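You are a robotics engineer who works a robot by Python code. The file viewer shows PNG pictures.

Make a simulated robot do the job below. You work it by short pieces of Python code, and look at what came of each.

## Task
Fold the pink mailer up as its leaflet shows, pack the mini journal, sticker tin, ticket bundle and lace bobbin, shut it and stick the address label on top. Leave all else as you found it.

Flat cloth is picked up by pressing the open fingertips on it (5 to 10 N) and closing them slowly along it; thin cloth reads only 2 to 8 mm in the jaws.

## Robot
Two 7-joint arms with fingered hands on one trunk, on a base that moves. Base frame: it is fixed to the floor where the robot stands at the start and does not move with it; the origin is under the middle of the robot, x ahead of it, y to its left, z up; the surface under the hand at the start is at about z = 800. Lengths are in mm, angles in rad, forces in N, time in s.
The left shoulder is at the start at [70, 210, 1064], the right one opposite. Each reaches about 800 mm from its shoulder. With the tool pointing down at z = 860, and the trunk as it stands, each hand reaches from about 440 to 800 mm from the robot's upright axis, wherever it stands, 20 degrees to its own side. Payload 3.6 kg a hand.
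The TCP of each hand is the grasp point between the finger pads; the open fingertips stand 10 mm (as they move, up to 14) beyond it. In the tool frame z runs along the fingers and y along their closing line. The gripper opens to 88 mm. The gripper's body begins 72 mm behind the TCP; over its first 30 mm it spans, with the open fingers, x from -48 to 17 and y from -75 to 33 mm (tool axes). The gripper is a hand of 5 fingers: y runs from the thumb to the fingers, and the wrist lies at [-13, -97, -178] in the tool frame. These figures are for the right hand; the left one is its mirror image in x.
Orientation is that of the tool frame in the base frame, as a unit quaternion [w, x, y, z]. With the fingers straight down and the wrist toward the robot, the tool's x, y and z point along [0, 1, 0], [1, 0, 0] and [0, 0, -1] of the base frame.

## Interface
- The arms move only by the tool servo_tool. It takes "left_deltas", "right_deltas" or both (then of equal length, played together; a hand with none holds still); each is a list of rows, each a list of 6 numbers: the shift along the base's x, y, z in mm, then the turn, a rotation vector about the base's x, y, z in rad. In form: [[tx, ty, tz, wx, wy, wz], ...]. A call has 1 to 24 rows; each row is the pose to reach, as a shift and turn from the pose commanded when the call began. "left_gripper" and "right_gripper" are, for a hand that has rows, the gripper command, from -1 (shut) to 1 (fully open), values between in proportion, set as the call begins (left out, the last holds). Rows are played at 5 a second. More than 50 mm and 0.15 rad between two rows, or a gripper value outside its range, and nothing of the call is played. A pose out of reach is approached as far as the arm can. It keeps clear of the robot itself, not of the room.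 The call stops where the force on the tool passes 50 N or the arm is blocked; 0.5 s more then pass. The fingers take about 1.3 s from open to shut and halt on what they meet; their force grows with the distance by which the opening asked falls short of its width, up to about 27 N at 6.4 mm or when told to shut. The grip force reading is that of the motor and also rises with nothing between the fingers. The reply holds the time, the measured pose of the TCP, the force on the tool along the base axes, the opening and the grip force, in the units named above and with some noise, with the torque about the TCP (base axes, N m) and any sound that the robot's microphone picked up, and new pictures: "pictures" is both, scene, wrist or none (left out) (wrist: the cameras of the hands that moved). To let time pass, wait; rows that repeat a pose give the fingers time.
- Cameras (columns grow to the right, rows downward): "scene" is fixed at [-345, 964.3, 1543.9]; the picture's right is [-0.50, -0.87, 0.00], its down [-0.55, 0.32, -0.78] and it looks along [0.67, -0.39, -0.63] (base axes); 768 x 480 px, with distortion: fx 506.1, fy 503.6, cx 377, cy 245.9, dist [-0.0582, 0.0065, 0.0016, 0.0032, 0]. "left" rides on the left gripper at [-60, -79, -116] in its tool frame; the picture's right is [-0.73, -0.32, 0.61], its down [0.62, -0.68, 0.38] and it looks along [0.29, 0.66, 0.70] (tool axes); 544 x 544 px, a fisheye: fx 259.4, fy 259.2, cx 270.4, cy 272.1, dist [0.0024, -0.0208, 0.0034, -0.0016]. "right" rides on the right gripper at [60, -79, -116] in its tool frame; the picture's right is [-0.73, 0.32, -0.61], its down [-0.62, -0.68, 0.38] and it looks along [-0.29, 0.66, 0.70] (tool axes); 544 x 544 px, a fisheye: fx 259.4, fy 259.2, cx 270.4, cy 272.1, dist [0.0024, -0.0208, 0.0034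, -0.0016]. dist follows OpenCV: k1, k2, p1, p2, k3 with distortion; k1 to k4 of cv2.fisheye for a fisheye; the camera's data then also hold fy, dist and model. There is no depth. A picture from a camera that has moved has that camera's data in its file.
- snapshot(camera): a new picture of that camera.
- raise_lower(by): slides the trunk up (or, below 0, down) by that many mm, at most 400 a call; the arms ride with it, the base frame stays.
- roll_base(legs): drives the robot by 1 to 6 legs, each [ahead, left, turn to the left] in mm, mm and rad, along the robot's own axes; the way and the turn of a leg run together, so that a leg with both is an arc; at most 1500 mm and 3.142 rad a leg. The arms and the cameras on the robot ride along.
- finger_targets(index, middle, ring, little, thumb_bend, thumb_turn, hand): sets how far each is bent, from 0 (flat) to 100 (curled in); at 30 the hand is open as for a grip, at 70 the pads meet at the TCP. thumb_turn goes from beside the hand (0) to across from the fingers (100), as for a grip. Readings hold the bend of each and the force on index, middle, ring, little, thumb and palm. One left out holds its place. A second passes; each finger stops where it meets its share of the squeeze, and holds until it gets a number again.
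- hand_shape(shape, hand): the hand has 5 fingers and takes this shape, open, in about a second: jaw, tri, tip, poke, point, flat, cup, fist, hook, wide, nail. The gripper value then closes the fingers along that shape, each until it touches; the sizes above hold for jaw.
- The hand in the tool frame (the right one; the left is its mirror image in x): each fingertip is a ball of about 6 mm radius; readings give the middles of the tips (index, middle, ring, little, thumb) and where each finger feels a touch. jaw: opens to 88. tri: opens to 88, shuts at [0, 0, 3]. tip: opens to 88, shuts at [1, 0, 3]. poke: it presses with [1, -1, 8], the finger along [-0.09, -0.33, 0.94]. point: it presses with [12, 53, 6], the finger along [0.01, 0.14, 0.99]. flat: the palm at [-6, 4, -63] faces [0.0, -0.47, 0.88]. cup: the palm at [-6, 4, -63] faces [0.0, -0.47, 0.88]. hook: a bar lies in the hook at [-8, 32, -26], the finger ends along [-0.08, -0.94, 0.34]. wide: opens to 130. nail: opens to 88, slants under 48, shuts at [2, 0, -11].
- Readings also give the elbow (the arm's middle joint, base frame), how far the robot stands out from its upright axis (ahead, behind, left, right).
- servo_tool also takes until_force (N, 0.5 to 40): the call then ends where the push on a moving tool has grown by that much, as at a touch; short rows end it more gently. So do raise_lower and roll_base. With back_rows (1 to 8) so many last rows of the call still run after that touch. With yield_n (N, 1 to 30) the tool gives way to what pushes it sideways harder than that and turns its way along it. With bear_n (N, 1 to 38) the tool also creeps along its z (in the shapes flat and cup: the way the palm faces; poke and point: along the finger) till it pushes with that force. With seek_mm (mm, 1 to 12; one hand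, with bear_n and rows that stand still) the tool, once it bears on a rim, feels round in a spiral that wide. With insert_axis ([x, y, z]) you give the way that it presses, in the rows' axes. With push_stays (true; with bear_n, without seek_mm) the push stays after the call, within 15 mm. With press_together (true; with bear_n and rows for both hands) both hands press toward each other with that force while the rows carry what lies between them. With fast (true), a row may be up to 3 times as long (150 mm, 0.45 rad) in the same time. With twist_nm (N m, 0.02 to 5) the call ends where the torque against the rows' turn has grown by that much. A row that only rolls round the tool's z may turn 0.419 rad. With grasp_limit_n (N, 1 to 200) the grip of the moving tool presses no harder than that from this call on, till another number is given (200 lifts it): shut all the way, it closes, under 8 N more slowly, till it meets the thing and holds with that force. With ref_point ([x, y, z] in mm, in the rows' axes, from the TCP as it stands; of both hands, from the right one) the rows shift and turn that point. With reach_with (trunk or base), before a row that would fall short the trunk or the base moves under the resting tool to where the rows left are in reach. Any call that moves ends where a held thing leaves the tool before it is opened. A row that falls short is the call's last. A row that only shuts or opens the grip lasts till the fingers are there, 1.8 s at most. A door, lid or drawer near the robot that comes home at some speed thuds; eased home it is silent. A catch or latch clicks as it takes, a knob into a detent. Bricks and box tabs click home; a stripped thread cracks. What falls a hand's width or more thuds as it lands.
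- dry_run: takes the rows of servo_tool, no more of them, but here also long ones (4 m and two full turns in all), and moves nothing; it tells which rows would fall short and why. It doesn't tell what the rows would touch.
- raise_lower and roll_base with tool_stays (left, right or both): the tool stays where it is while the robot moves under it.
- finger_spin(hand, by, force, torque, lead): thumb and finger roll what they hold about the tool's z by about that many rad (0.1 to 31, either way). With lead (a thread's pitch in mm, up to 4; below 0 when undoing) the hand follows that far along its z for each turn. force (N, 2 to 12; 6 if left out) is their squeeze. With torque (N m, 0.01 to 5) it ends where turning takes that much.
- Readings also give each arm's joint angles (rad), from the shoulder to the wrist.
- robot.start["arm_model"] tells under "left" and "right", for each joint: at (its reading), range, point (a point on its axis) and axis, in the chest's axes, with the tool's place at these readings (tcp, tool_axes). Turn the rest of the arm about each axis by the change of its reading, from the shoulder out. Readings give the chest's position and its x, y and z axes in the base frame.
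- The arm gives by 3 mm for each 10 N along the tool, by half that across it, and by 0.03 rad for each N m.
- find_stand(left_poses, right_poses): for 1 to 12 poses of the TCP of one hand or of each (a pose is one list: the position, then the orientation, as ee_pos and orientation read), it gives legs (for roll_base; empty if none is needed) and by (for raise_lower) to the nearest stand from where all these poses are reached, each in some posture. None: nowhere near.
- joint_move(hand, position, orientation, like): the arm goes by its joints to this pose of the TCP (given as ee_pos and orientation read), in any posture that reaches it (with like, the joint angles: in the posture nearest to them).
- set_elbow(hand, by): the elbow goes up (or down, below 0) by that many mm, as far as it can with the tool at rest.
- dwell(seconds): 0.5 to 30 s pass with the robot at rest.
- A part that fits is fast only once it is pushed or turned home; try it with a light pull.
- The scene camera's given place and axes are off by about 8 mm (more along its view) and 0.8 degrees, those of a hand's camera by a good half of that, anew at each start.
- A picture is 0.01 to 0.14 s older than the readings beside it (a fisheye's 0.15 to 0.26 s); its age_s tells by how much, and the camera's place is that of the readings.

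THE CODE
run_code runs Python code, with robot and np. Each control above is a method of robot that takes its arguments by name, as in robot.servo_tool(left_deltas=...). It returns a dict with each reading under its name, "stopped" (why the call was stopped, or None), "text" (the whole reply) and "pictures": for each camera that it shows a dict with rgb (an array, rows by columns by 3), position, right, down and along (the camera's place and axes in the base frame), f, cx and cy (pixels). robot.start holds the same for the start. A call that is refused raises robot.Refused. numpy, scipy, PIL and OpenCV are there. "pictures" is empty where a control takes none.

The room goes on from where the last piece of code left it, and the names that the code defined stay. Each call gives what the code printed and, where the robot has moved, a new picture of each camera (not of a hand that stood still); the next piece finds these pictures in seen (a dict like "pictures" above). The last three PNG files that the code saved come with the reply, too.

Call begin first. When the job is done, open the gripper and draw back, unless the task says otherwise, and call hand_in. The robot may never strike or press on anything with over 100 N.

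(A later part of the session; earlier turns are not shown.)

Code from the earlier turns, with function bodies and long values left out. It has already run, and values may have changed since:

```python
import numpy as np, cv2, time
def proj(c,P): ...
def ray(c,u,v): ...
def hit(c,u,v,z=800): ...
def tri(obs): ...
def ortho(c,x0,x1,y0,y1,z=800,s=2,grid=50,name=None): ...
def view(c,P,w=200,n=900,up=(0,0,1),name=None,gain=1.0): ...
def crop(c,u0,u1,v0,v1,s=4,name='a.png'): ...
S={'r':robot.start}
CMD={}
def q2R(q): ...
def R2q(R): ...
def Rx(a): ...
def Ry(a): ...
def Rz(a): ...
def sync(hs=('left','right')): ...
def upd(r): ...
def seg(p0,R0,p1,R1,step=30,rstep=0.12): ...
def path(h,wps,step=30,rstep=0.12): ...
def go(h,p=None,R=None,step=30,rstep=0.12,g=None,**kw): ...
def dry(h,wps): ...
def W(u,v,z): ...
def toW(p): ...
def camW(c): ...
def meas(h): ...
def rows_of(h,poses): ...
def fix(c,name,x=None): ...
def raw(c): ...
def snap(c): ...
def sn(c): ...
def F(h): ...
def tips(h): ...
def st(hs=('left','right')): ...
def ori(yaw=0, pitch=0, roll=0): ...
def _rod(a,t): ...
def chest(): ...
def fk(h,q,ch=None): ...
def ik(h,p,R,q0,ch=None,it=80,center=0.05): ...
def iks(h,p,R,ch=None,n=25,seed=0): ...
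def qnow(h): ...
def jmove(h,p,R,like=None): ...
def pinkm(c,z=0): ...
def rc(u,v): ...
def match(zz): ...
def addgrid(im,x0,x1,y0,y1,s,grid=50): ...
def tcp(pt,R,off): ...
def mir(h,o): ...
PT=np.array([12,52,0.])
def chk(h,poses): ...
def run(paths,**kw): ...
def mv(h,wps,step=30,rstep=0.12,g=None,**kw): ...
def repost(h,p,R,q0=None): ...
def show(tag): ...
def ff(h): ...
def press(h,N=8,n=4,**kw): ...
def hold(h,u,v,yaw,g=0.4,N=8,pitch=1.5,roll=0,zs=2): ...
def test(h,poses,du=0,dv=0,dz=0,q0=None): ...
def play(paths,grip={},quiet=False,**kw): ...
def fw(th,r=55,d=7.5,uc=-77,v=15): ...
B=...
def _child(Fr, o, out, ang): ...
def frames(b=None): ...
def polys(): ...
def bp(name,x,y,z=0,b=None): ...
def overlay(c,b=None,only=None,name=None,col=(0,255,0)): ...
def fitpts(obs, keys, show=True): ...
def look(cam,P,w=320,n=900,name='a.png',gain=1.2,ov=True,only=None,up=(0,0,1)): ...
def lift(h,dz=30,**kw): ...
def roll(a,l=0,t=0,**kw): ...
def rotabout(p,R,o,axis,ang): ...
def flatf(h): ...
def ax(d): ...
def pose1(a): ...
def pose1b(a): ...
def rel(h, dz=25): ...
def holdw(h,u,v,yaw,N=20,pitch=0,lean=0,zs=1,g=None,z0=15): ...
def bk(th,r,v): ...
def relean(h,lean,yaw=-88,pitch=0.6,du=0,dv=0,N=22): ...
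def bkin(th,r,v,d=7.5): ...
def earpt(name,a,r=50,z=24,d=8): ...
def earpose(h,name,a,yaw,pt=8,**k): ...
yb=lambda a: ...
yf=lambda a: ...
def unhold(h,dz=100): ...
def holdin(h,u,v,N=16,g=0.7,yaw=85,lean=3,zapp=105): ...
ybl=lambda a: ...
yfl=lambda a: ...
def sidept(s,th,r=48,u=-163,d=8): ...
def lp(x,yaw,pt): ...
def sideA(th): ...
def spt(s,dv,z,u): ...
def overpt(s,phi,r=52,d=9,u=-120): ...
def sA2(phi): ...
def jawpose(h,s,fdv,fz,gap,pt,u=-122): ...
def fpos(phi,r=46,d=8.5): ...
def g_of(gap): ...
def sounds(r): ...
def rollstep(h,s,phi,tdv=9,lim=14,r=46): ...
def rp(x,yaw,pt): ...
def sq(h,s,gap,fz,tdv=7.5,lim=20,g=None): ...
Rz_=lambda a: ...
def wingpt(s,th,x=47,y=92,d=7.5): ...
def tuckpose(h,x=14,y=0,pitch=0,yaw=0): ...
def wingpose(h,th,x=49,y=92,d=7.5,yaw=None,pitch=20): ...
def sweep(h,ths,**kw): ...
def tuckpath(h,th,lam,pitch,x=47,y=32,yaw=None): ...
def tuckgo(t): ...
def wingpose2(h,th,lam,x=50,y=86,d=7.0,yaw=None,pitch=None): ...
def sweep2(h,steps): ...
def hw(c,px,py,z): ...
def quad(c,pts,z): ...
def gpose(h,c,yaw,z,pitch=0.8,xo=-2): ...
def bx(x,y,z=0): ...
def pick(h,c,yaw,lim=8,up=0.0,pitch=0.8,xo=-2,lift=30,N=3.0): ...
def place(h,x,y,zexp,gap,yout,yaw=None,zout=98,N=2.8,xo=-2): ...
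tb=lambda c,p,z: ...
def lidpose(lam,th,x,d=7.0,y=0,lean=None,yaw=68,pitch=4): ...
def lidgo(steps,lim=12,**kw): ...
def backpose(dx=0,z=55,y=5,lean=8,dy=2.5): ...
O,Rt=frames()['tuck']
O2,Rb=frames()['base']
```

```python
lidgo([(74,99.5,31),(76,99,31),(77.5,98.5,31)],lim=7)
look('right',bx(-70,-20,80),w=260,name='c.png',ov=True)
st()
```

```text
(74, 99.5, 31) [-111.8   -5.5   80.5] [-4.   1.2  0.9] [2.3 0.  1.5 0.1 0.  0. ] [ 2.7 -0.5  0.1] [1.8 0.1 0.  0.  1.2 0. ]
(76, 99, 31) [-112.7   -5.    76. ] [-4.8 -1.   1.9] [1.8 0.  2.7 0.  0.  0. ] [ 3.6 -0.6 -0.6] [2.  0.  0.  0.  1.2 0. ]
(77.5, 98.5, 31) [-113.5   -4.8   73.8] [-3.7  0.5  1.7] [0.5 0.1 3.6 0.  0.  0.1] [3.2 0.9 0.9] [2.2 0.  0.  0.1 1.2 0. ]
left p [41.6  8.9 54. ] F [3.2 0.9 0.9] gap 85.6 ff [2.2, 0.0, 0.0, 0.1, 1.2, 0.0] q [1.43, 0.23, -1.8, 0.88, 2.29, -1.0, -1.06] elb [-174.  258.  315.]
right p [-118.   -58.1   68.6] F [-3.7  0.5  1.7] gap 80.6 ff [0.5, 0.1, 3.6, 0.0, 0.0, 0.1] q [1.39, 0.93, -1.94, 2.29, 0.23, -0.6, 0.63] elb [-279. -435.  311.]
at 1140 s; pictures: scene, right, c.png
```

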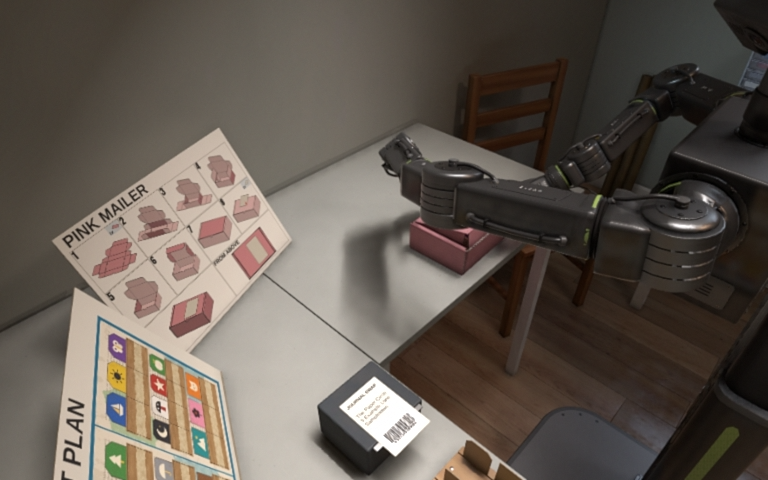

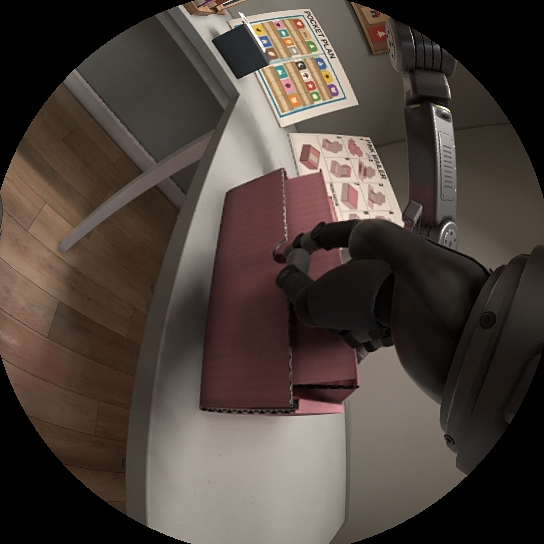

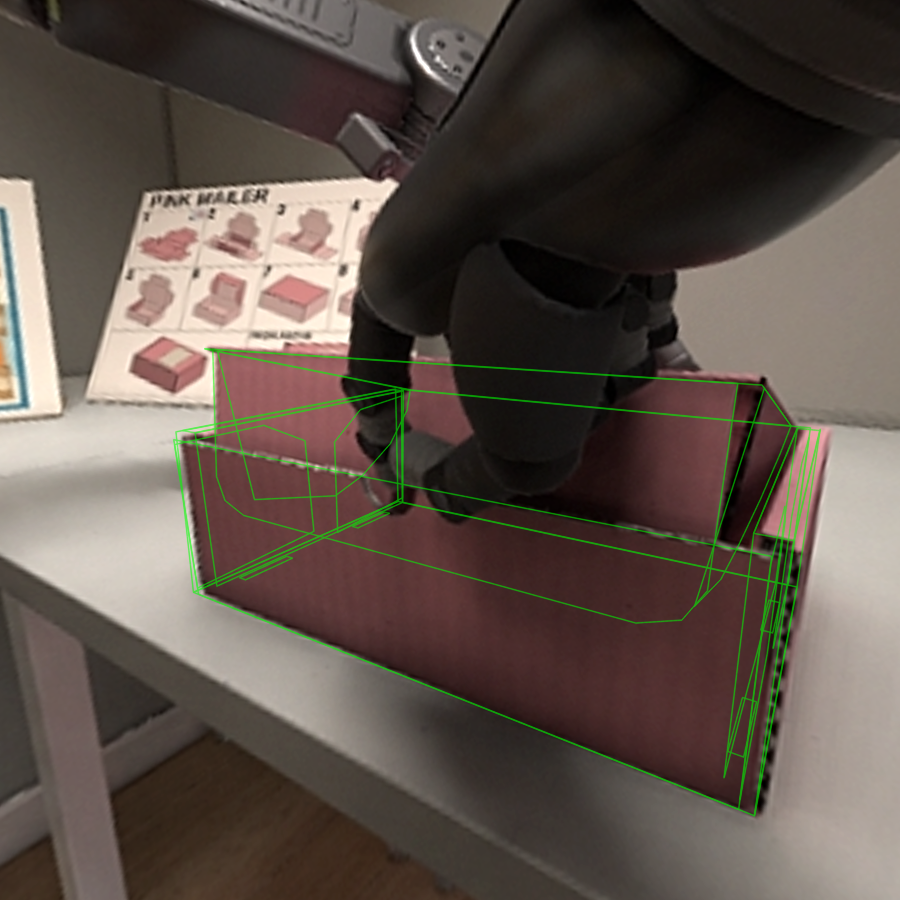

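```python
p,R=CMD['right']
for k in [2,4,7]:
    go('right',p+[-k,0,1.0*k*0.4],R,step=2)
    print(k,F('right'),ff('right'),ff('left'))
look('right',bx(-70,-20,80),w=260,name='c.png',ov=True)
```

```text
2 [-1.7 -0.8  1.8] [0.  0.1 3.  0.1 0.  0. ] [2.1 0.1 0.  0.1 1.1 0. ]
4 [ 0.1  0.3 -0.1] [0.  0.  0.3 0.  0.  0. ] [0.4 0.1 0.  0.  0.2 0. ]
7 [-0.6 -0.2 -0.5] [0.  0.1 0.  0.  0.  0. ] [0.2 0.  0.1 0.1 0.2 0. ]
at 1143 s; pictures: scene, right, c.png
```

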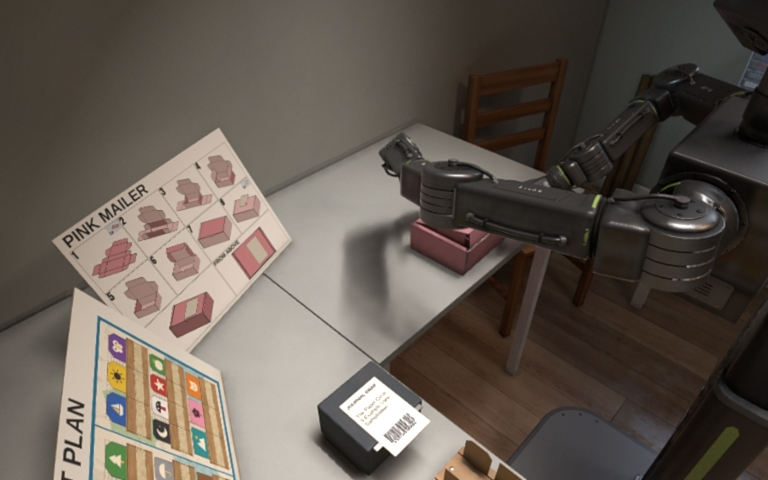

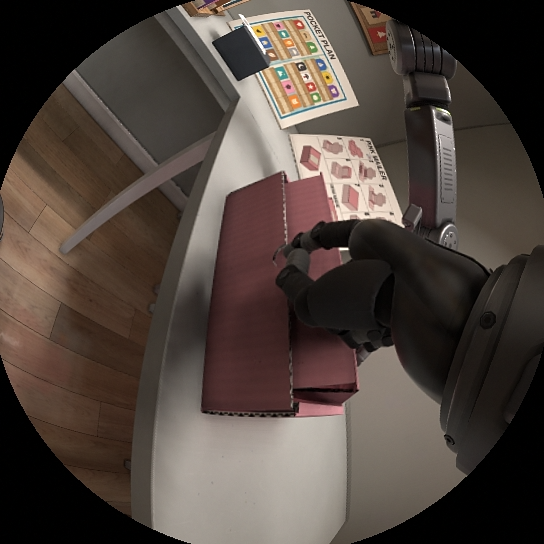

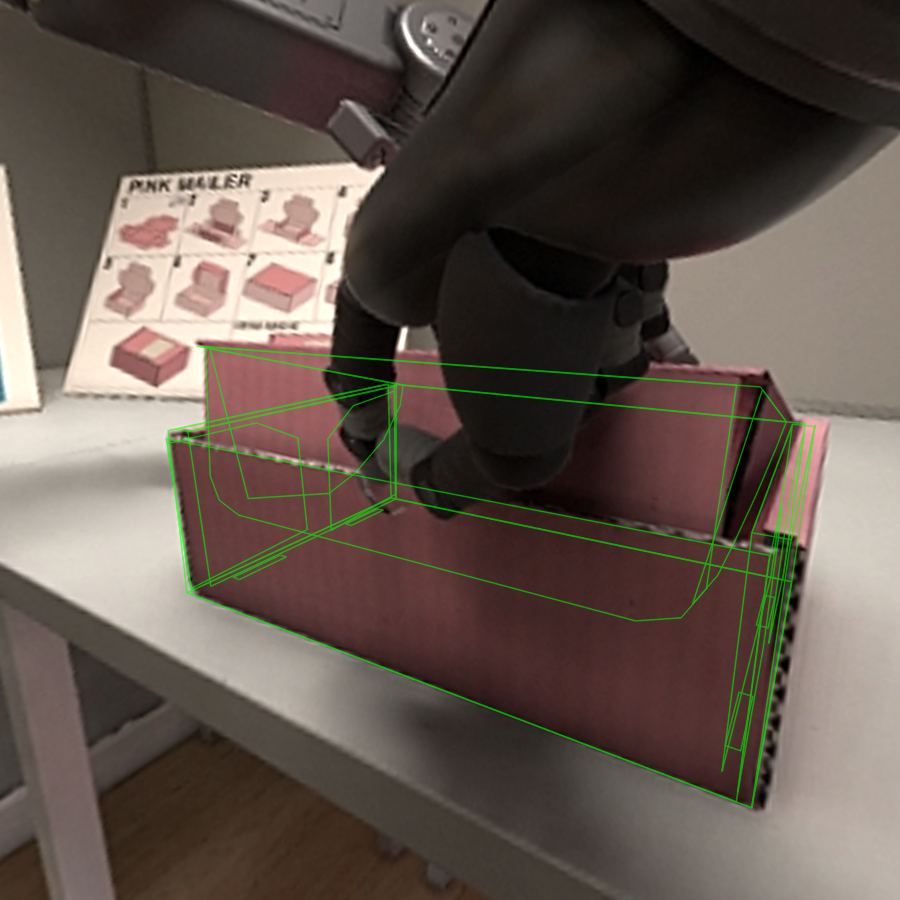

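```python
B['lid']=76.5;B['tuck']=96
def toppose(x,y,z,lean=8,yaw=68,pitch=4):
    R=Ry(-lean)@ori(B['yaw']+yaw,pitch); return (tcp(bx(x,y,z),R,PT),R)
p,R=CMD['right']
mv('right',[(p+[-10,0,8],R),(p+[-10,0,55],R),toppose(-57,0,128)],step=15)
mv('left',[backpose(15,60),backpose(22,110,40),backpose(22,125,150),(np.array([-12,240,110.]),ori(-70,3))],step=25)
look('left',bx(0,0,70),w=300,name='a.png',ov=True)
look('right',bx(-40,0,80),w=300,name='c.png',ov=True)
st()
```

```text
left p [-10.2 240.5 108.9] F [-0.3 -0.3  0.1] gap 87.6 ff [0.0, 0.1, 0.0, 0.0, 0.1, 0.0] q [1.57, 1.04, -1.82, 1.58, 2.14, -0.82, -0.96] elb [-294.  467.  360.]
right p [-102.1  -55.4  125.5] F [-0.   0.3  0.2] gap 80.6 ff [0.0, 0.0, 0.0, 0.0, 0.0, 0.1] q [1.87, 0.8, -2.19, 2.16, 1.13, -0.39, 0.32] elb [-249. -409.  419.]
at 1149 s; pictures: scene, right, left, a.png, c.png
```

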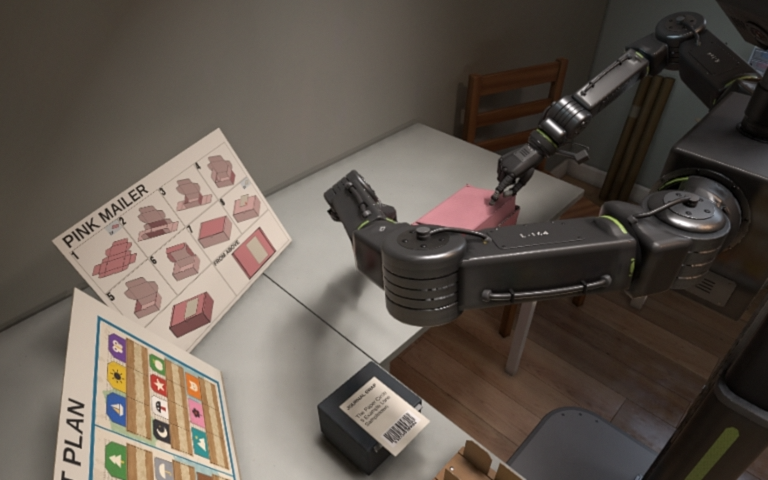

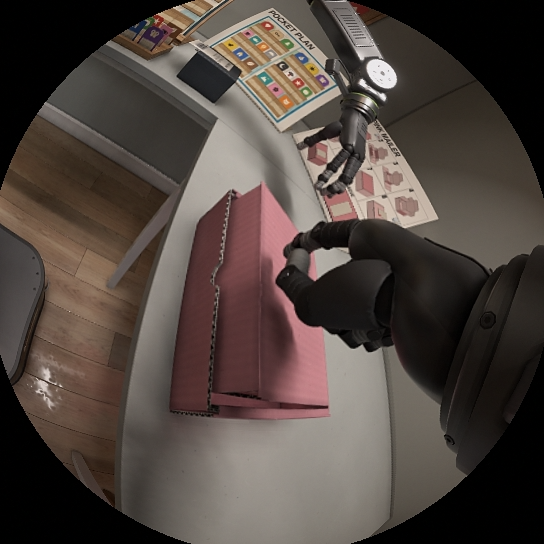

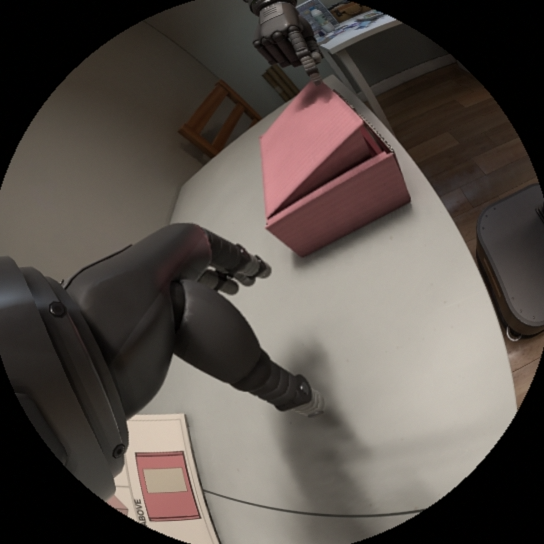

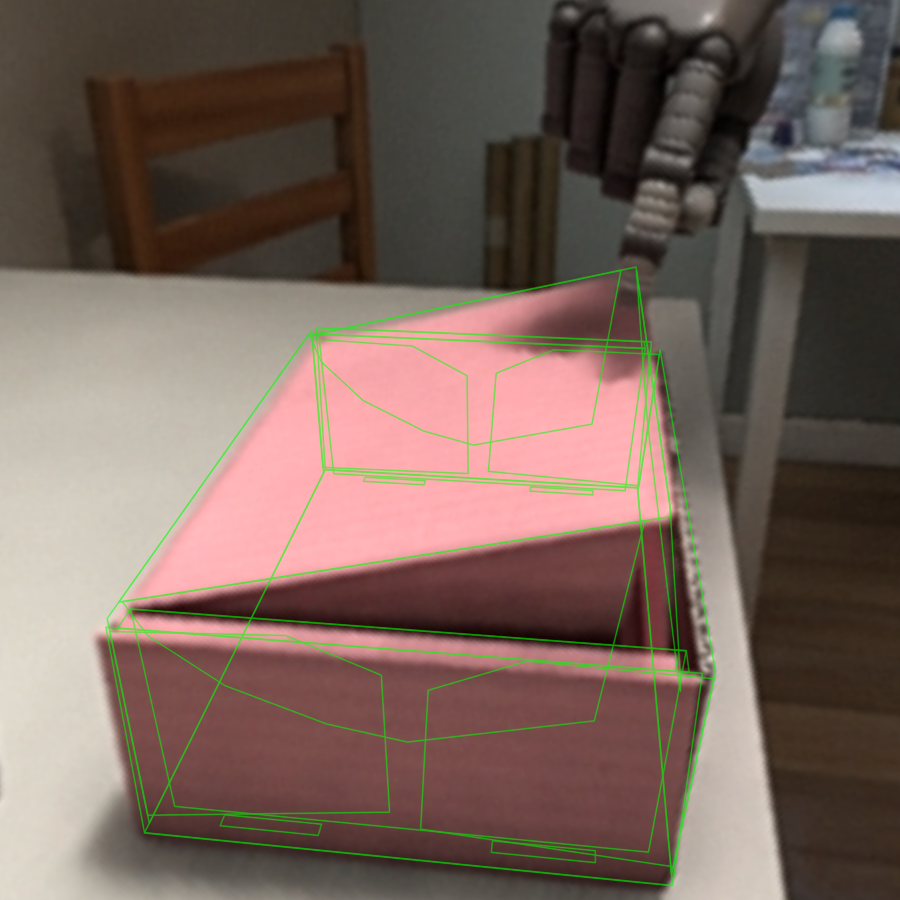

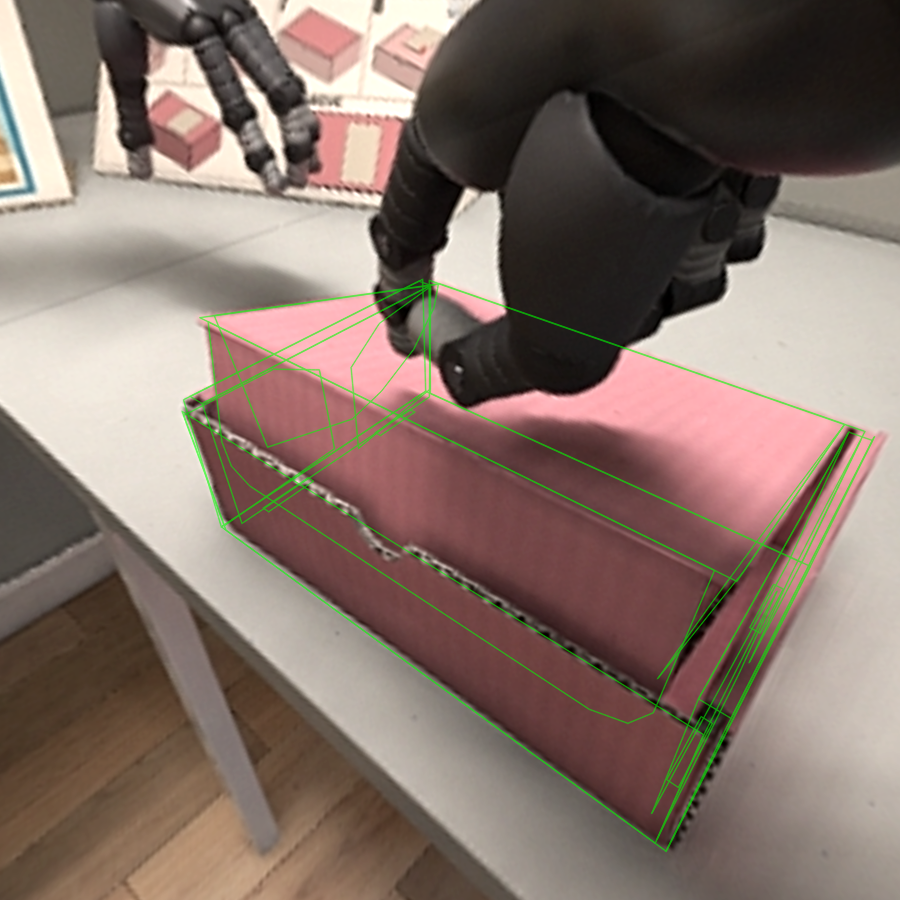

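```python
mv('right',[toppose(-52,0,115)],step=8)
for z,x in [(100,-53),(92,-54),(85,-55),(81,-55),(78.5,-55)]:
    r=mv('right',[toppose(x,0,z)],step=4)
    print(z,tips('right')[0],F('right'),ff('right'))
    if np.linalg.norm(F('right'))>9: break
B['lid']=90;B['tuck']=90
look('left',bx(0,0,60),w=300,name='a.png',ov=False)
look('right',bx(-40,0,60),w=300,name='c.png',ov=False)
```

```text
100 [-91.6  -3.   99.3] [-0.5 -0.1  2.2] [1.7 0.  0.1 0.  0.1 0. ]
92 [-92.3  -1.6  92. ] [ 0.2 -0.2  1.3] [1.6 0.  0.  0.  0.  0. ]
85 [-95.4  -3.5  83.1] [ 0.  -0.3  1.9] [1.  0.  0.  0.1 0.  0.1]
81 [-96.3  -2.8  79.2] [-0.2  0.6  0.2] [1.3 0.1 0.  0.1 0.1 0. ]
78.5 [-96.2  -2.8  78.2] [ 0.3 -0.1  0.8] [1.1 0.  0.  0.  0.1 0. ]
at 1155 s; pictures: scene, right, a.png, c.png
```

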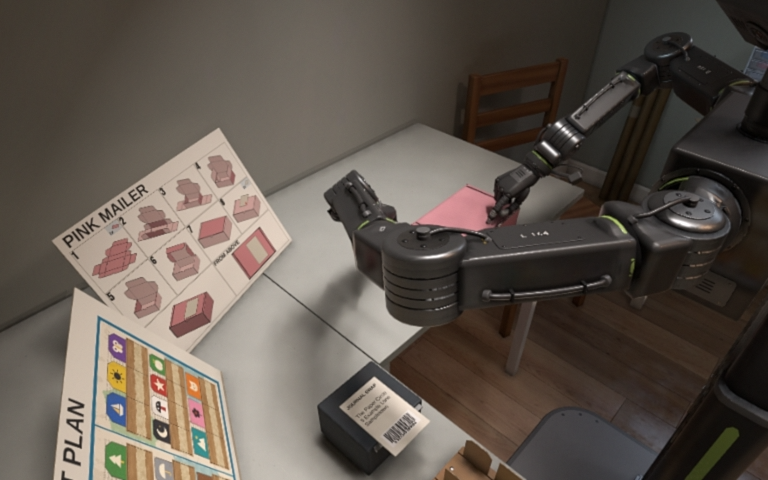

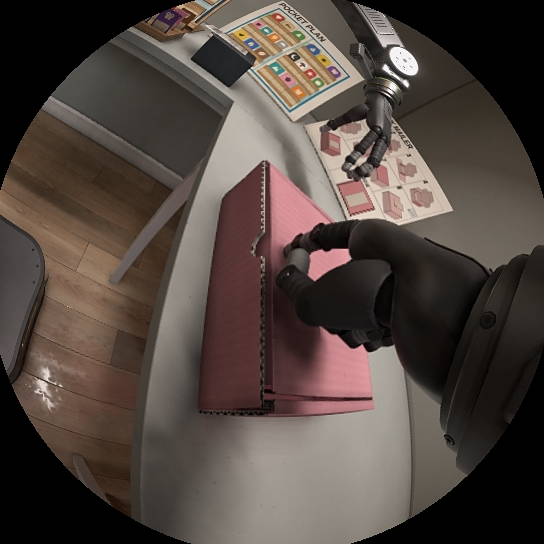

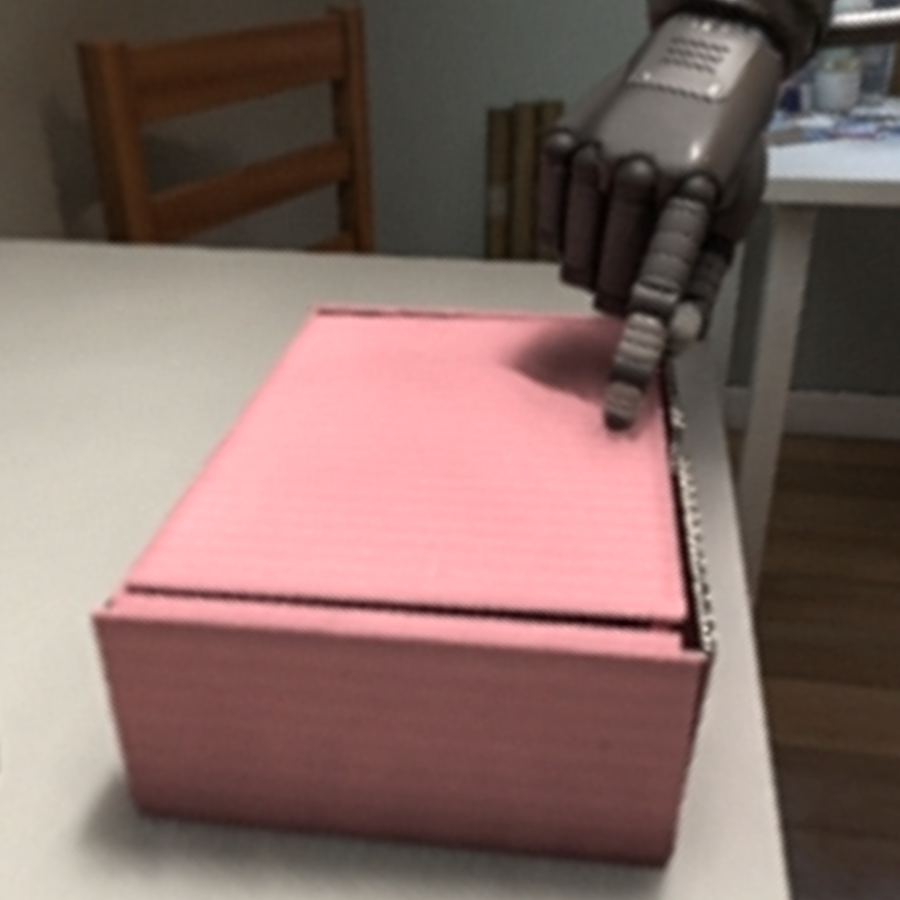

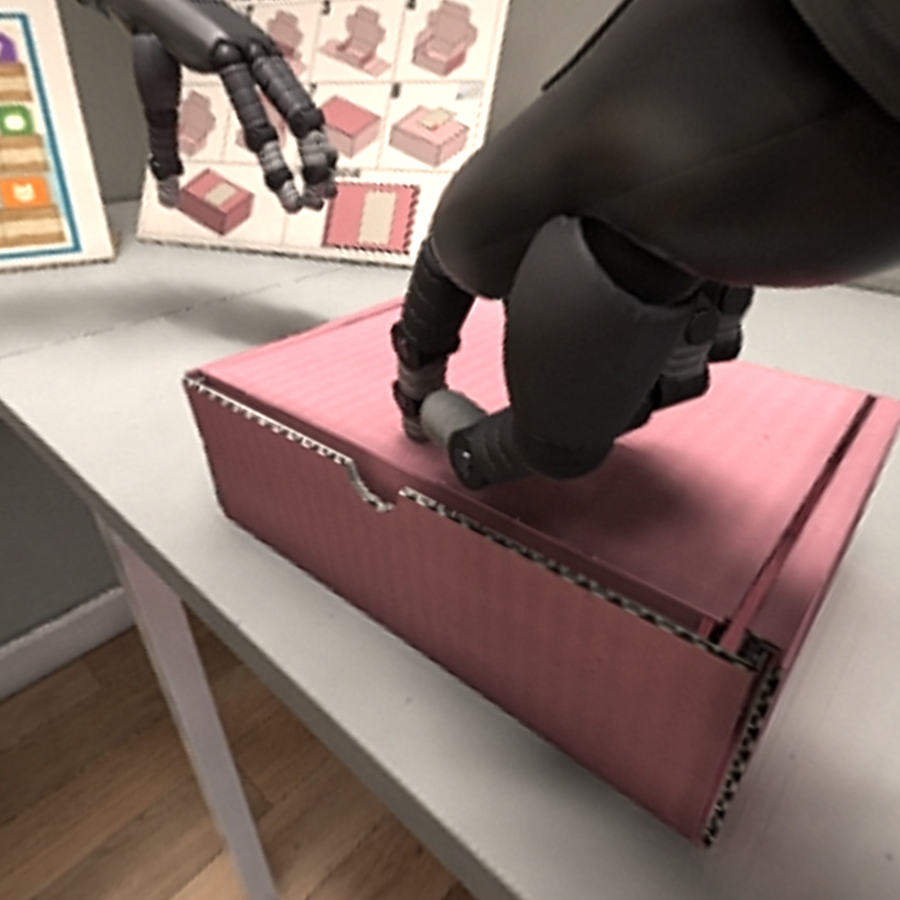

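```python
for z,x in [(76.5,-55),(75,-55),(73.5,-55),(72,-55),(70.5,-55)]:
    r=mv('right',[toppose(x,0,z)],step=4)
    print(z,tips('right')[0],F('right'),ff('right'))
    if ff('right').max()>4.5: break
look('left',bx(-20,100,60),w=200,name='a.png',ov=False)
look('right',bx(-60,-90,60),w=150,name='c.png',ov=False)
```

```text
76.5 [-95.6  -3.4  76.1] [0.1 1.  0. ] [1.  0.  0.1 0.1 0.  0. ]
75 [-95.2  -4.   74.3] [ 0.2 -0.6  1.1] [1.1 0.  0.  0.  0.  0. ]
73.5 [-95.1  -3.4  70.9] [-0.3  0.3  0.9] [1.4 0.1 0.  0.  0.  0. ]
72 [-95.   -3.5  70.4] [-0.8  0.6  3.7] [2.7 0.1 0.  0.  0.  0.1]
70.5 [-94.7  -3.5  71. ] [-1.7 -1.   5.8] [5.6 0.1 0.  0.  0.  0. ]
at 1158 s; pictures: scene, right, a.png, c.png
```

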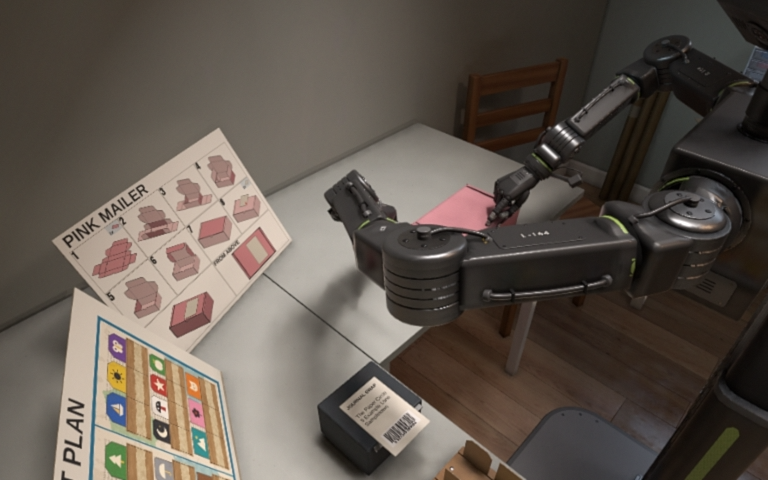

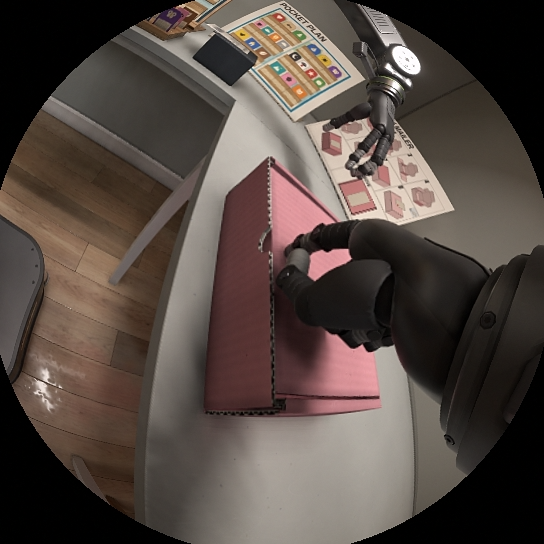

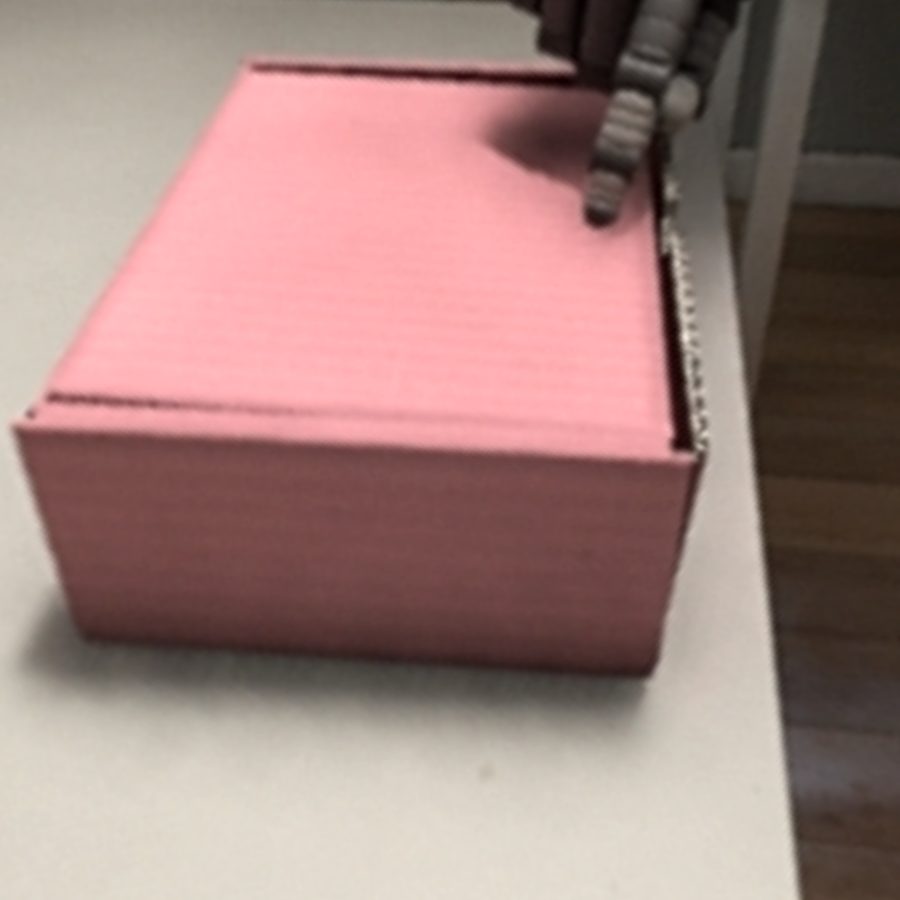

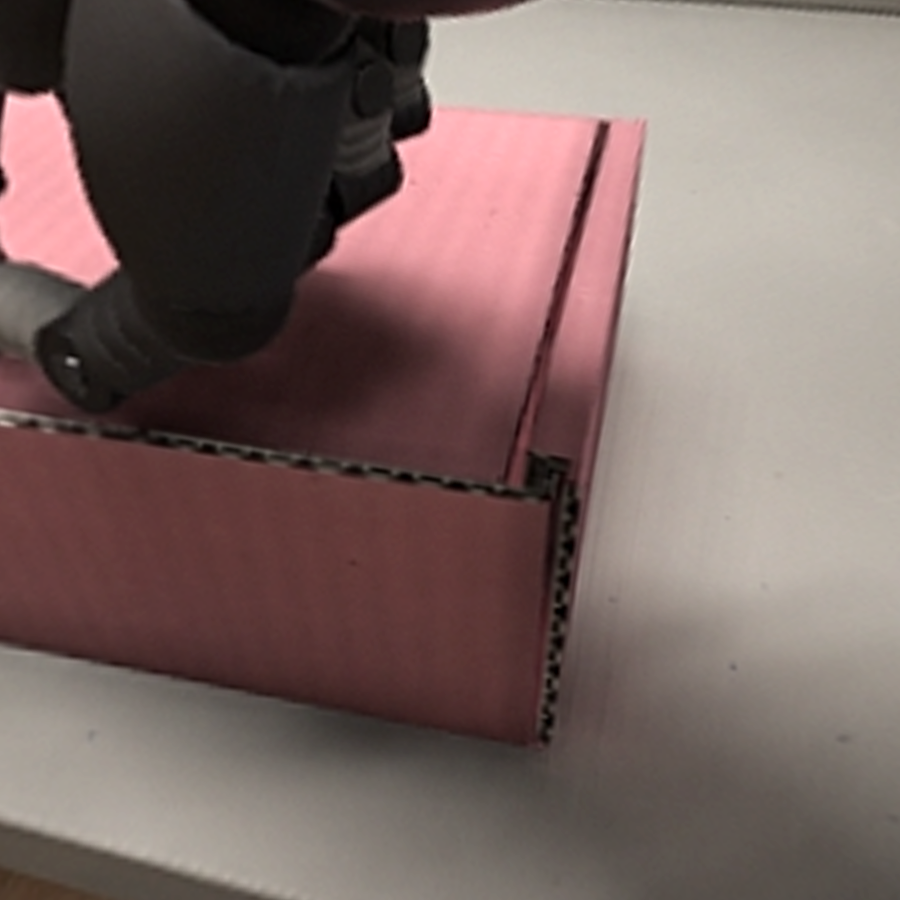

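```python
for z in [74,78,84,110]:
    r=mv('right',[toppose(-55,0,z)],step=4 if z<100 else 15)
    print(z,tips('right')[0],F('right'),ff('right'))
upd(robot.dwell(seconds=3))
look('left',bx(-20,100,60),w=200,name='a.png',ov=False)
look('right',bx(-40,0,60),w=300,name='c.png',ov=False)
```

```text
74 [-94.5  -4.8  71.9] [ 0.8 -0.   1.8] [1.6 0.  0.  0.1 0.1 0. ]
78 [-94.6  -4.2  75.3] [ 0.2 -0.6  0.5] [0.1 0.  0.  0.  0.  0. ]
84 [-94.6  -3.3  83.2] [ 0.   0.5 -1. ] [0.  0.1 0.  0.  0.  0.1]
110 [-93.6  -3.7 109.6] [ 0.3 -0.3  0.3] [0.  0.1 0.  0.  0.  0. ]
at 1164 s; pictures: scene, right, a.png, c.png
```

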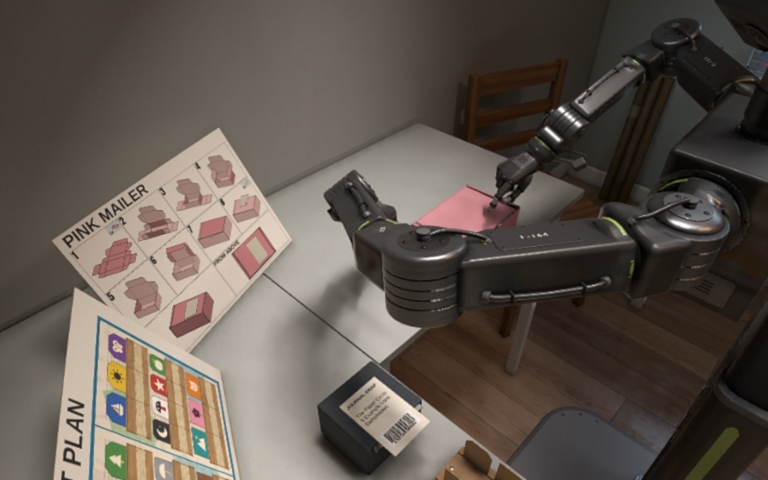

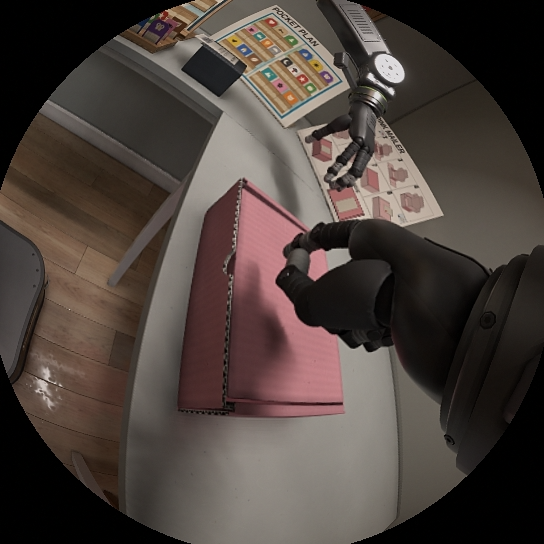

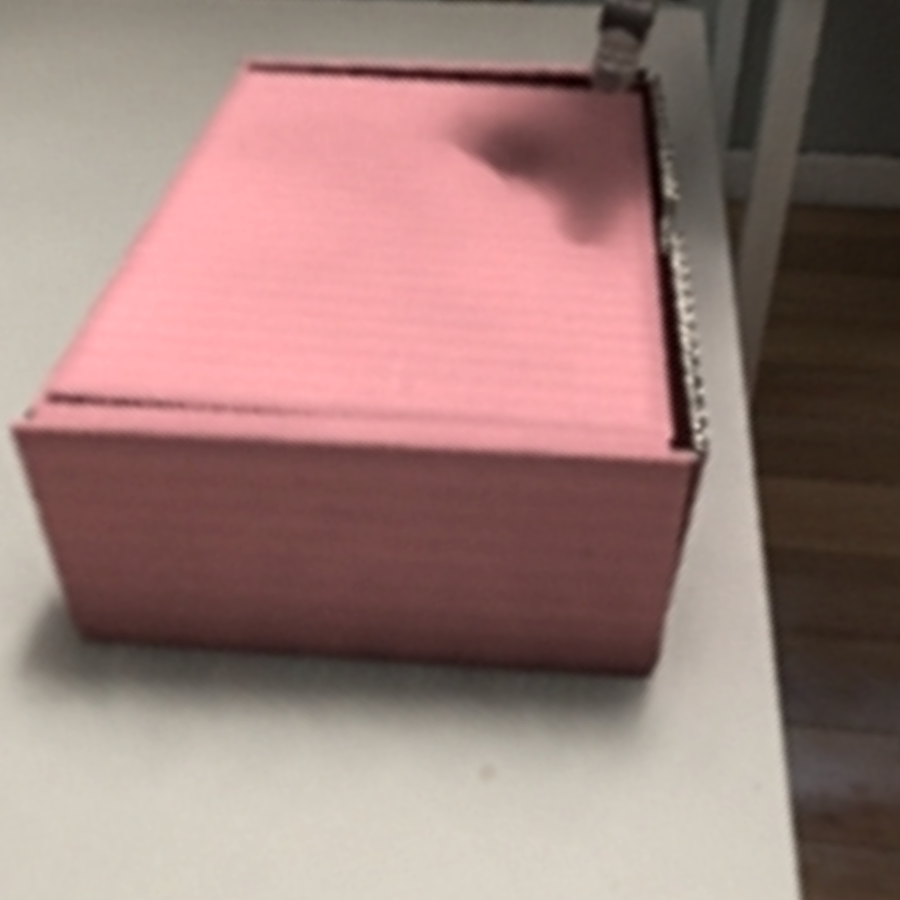

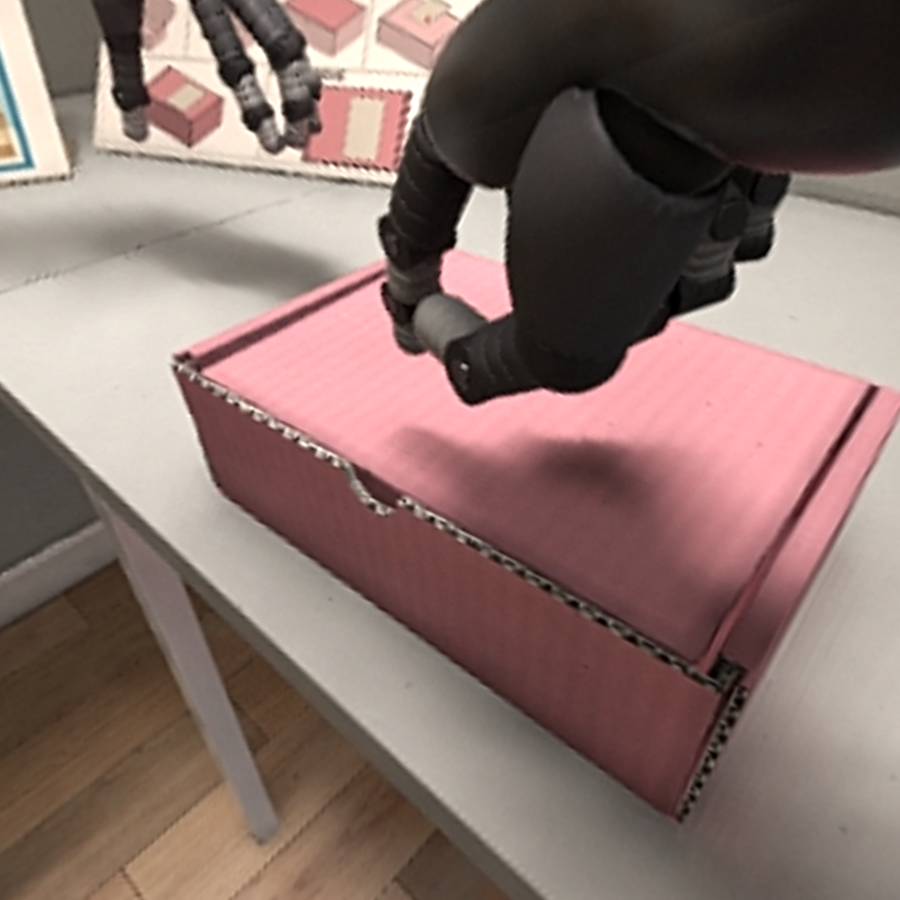

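```python
B['lid']=92
mv('right',[toppose(-55,-60,170)],step=25)
# left hand: look at the leaflet
test('left',[(np.array([-20,300,200.]),ori(-20,20)),(np.array([-60,330,190.]),ori(10,20)),(np.array([-200,420,200.]),ori(40,10))],q0=S['r']['left_joint angles'])
look('scene',np.array([-235,510,60.]),w=260,name='b.png',ov=False)
print([k for k in S['r'].keys()])
print(S['r']['text'])
```

```text
left 0 0 0 
   [1.37 1.45 -1.45 2.09 1.05 -0.59 0.56] e0 m0.42 elb[-408, 516, 353]
   [1.19 1.49 -1.33 2.35 0.50 -1.09 1.33] e0 m0.16 elb[-422, 518, 350]
   [0.46 2.14 -0.75 2.51 0.72 -1.08 1.87] e68 m0.00 elb[-521, 484, 505]
['stopped', 'text', 'time_s', 'left_ee_pos', 'left_orientation', 'left_force', 'left_torque', 'left_finger_gap', 'left_finger_force', 'left_shape', 'left_bend', 'left_finger forces', 'left_fingertips', 'left_joint angles', 'left_elbow', 'right_ee_pos', 'right_orientation', 'right_force', 'right_torque', 'right_finger_gap', 'right_finger_force', 'right_shape', 'right_bend', 'right_finger forces', 'right_fingertips', 'right_joint angles', 'right_elbow', "right joints allow a turn about the tool's z of", 'trunk travel left (down, up)', 'robot x, y, heading', 'stands out', 'chest position', 'chest axes', 'pictures']
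time_s: 1165.7
left_ee_pos: [325.9, 564.4, 909.0]
left_orientation: [0.022, 0.951, 0.308, 0.008]
left_force: [-0.4, -0.5, 0.3]
left_torque: [0.03, 0.01, -0.01]
left_finger_gap: 87.6
left_finger_force: 0.1
left_shape: wide
left_bend: [33.0, 30.0, 30.0, 32.0, 33.0, 97.0]
left_finger forces: [0.0, 0.1, 0.1, 0.0, 0.0, 0.0]
left_fingertips: [[-4.9, 46.4, 3.8], [9.0, 50.8, 3.0], [23.2, 50.7, 0.3], [36.3, 47.4, -16.3], [0.5, -50.8, 0.6]]
left_joint angles: [1.574, 1.037, -1.822, 1.587, 2.136, -0.826, -0.956]
left_elbow: [-9.3, 706.5, 1154.8]
right_ee_pos: [339.5, 196.8, 966.9]
right_orientation: [0.069, 0.023, 0.996, 0.057]
right_force: [-0.2, -0.5, 0.7]
right_torque: [-0.03, 0.01, 0.0]
right_finger_gap: 80.5
right_finger_force: 0.0
right_shape: point
right_bend: [29.0, 100.0, 100.0, 100.0, 100.0, 87.0]
right_finger forces: [0.0, 0.1, 0.0, 0.0, 0.0, 0.0]
right_fingertips: [[11.7, 53.1, 0.6], [-7.8, -5.4, -48.5], [-20.3, -8.1, -52.0], [-31.4, -7.1, -56.0], [15.0, 26.3, -22.3]]
right_joint angles: [1.977, 1.033, -2.149, 2.175, 1.653, -0.499, -0.248]
right_elbow: [232.6, -187.1, 1219.4]
right joints allow a turn about the tool's z of: [0.0, -2.967]
trunk travel left (down, up): [-702.0, 238.0]
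robot x, y, heading: [-125.8, 194.7, 0.277]
stands out: [591.0, 267.0, 529.0, 534.0]
chest position: [-122.7, 194.8, 1162.2]
chest axes: [[0.9625, 0.2712, -0.0027], [-0.2712, 0.9625, -0.0003], [0.0026, 0.001, 1.0]]
at 1166 s; pictures: scene, right, b.png
```

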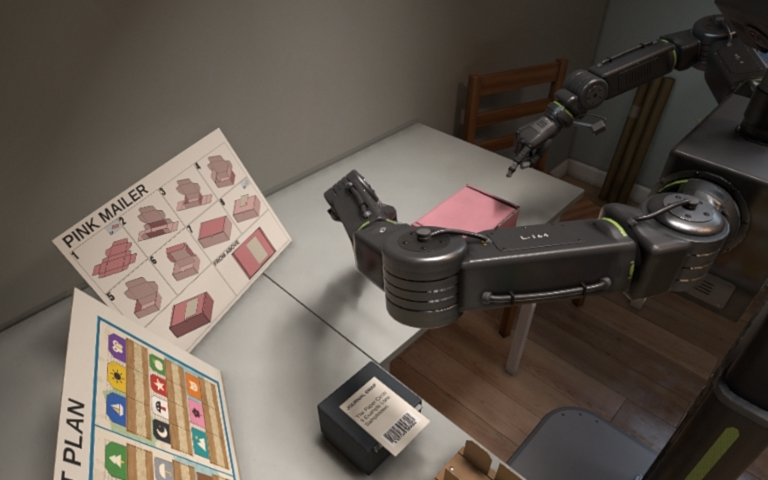

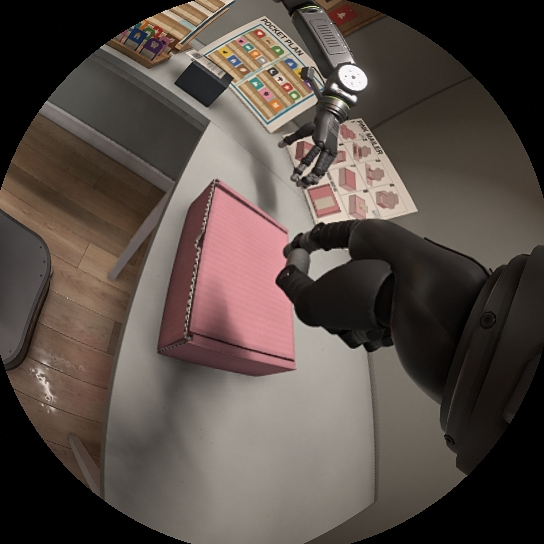

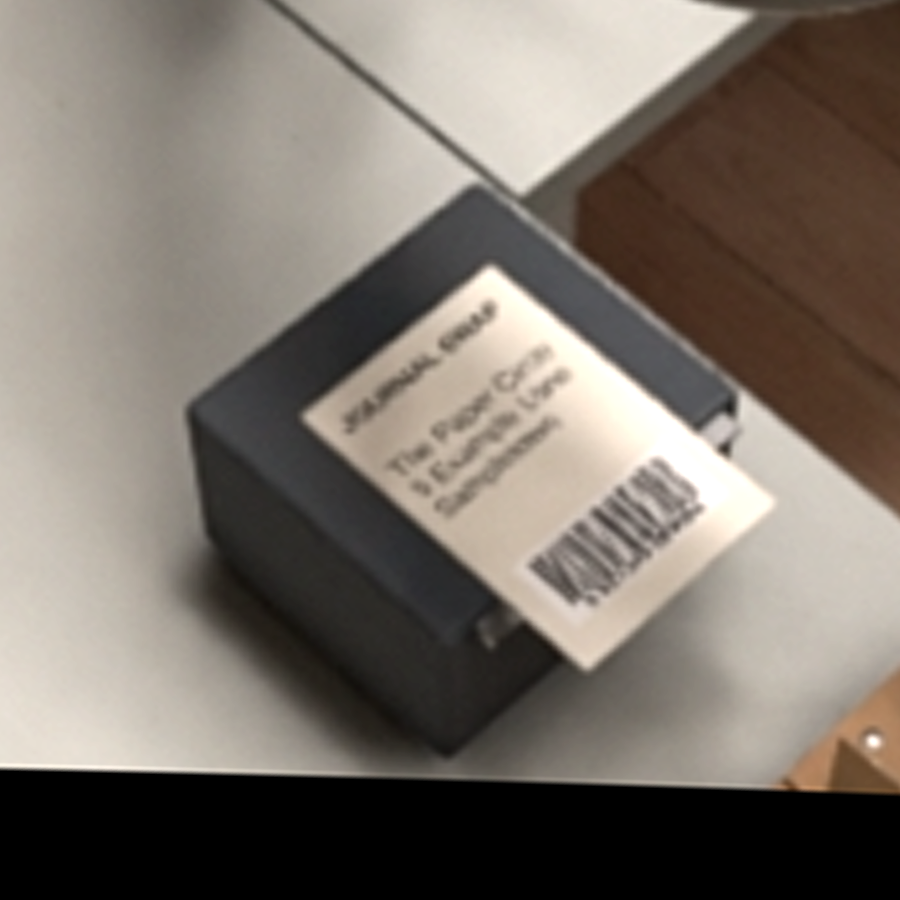

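```python
mv('left',[(np.array([-10,270,170.]),ori(-50,10)),(np.array([30,330,170.]),ori(-15,20))],step=25)
st('left')
n=np.array([241-114,289-628,0.]); n/=np.linalg.norm(n)
Pc=np.array([241,289,0.])-n*90+np.array([0.47*100*0.936,0.47*100*0.35,87])
look('left',Pc,w=260,name='a.png',ov=False)
look('left',np.array([200,480,110.]),w=480,name='d.png',ov=False)
```

```text
left p [ 29.8 330.7 170. ] F [-0.1  0.5  0.6] gap 87.6 ff [0.0, 0.0, 0.1, 0.0, 0.0, 0.1] q [1.63, 1.32, -1.84, 1.88, 0.93, -0.46, 0.71] elb [-370.  507.  366.]
at 1168 s; pictures: scene, left, a.png, d.png
```

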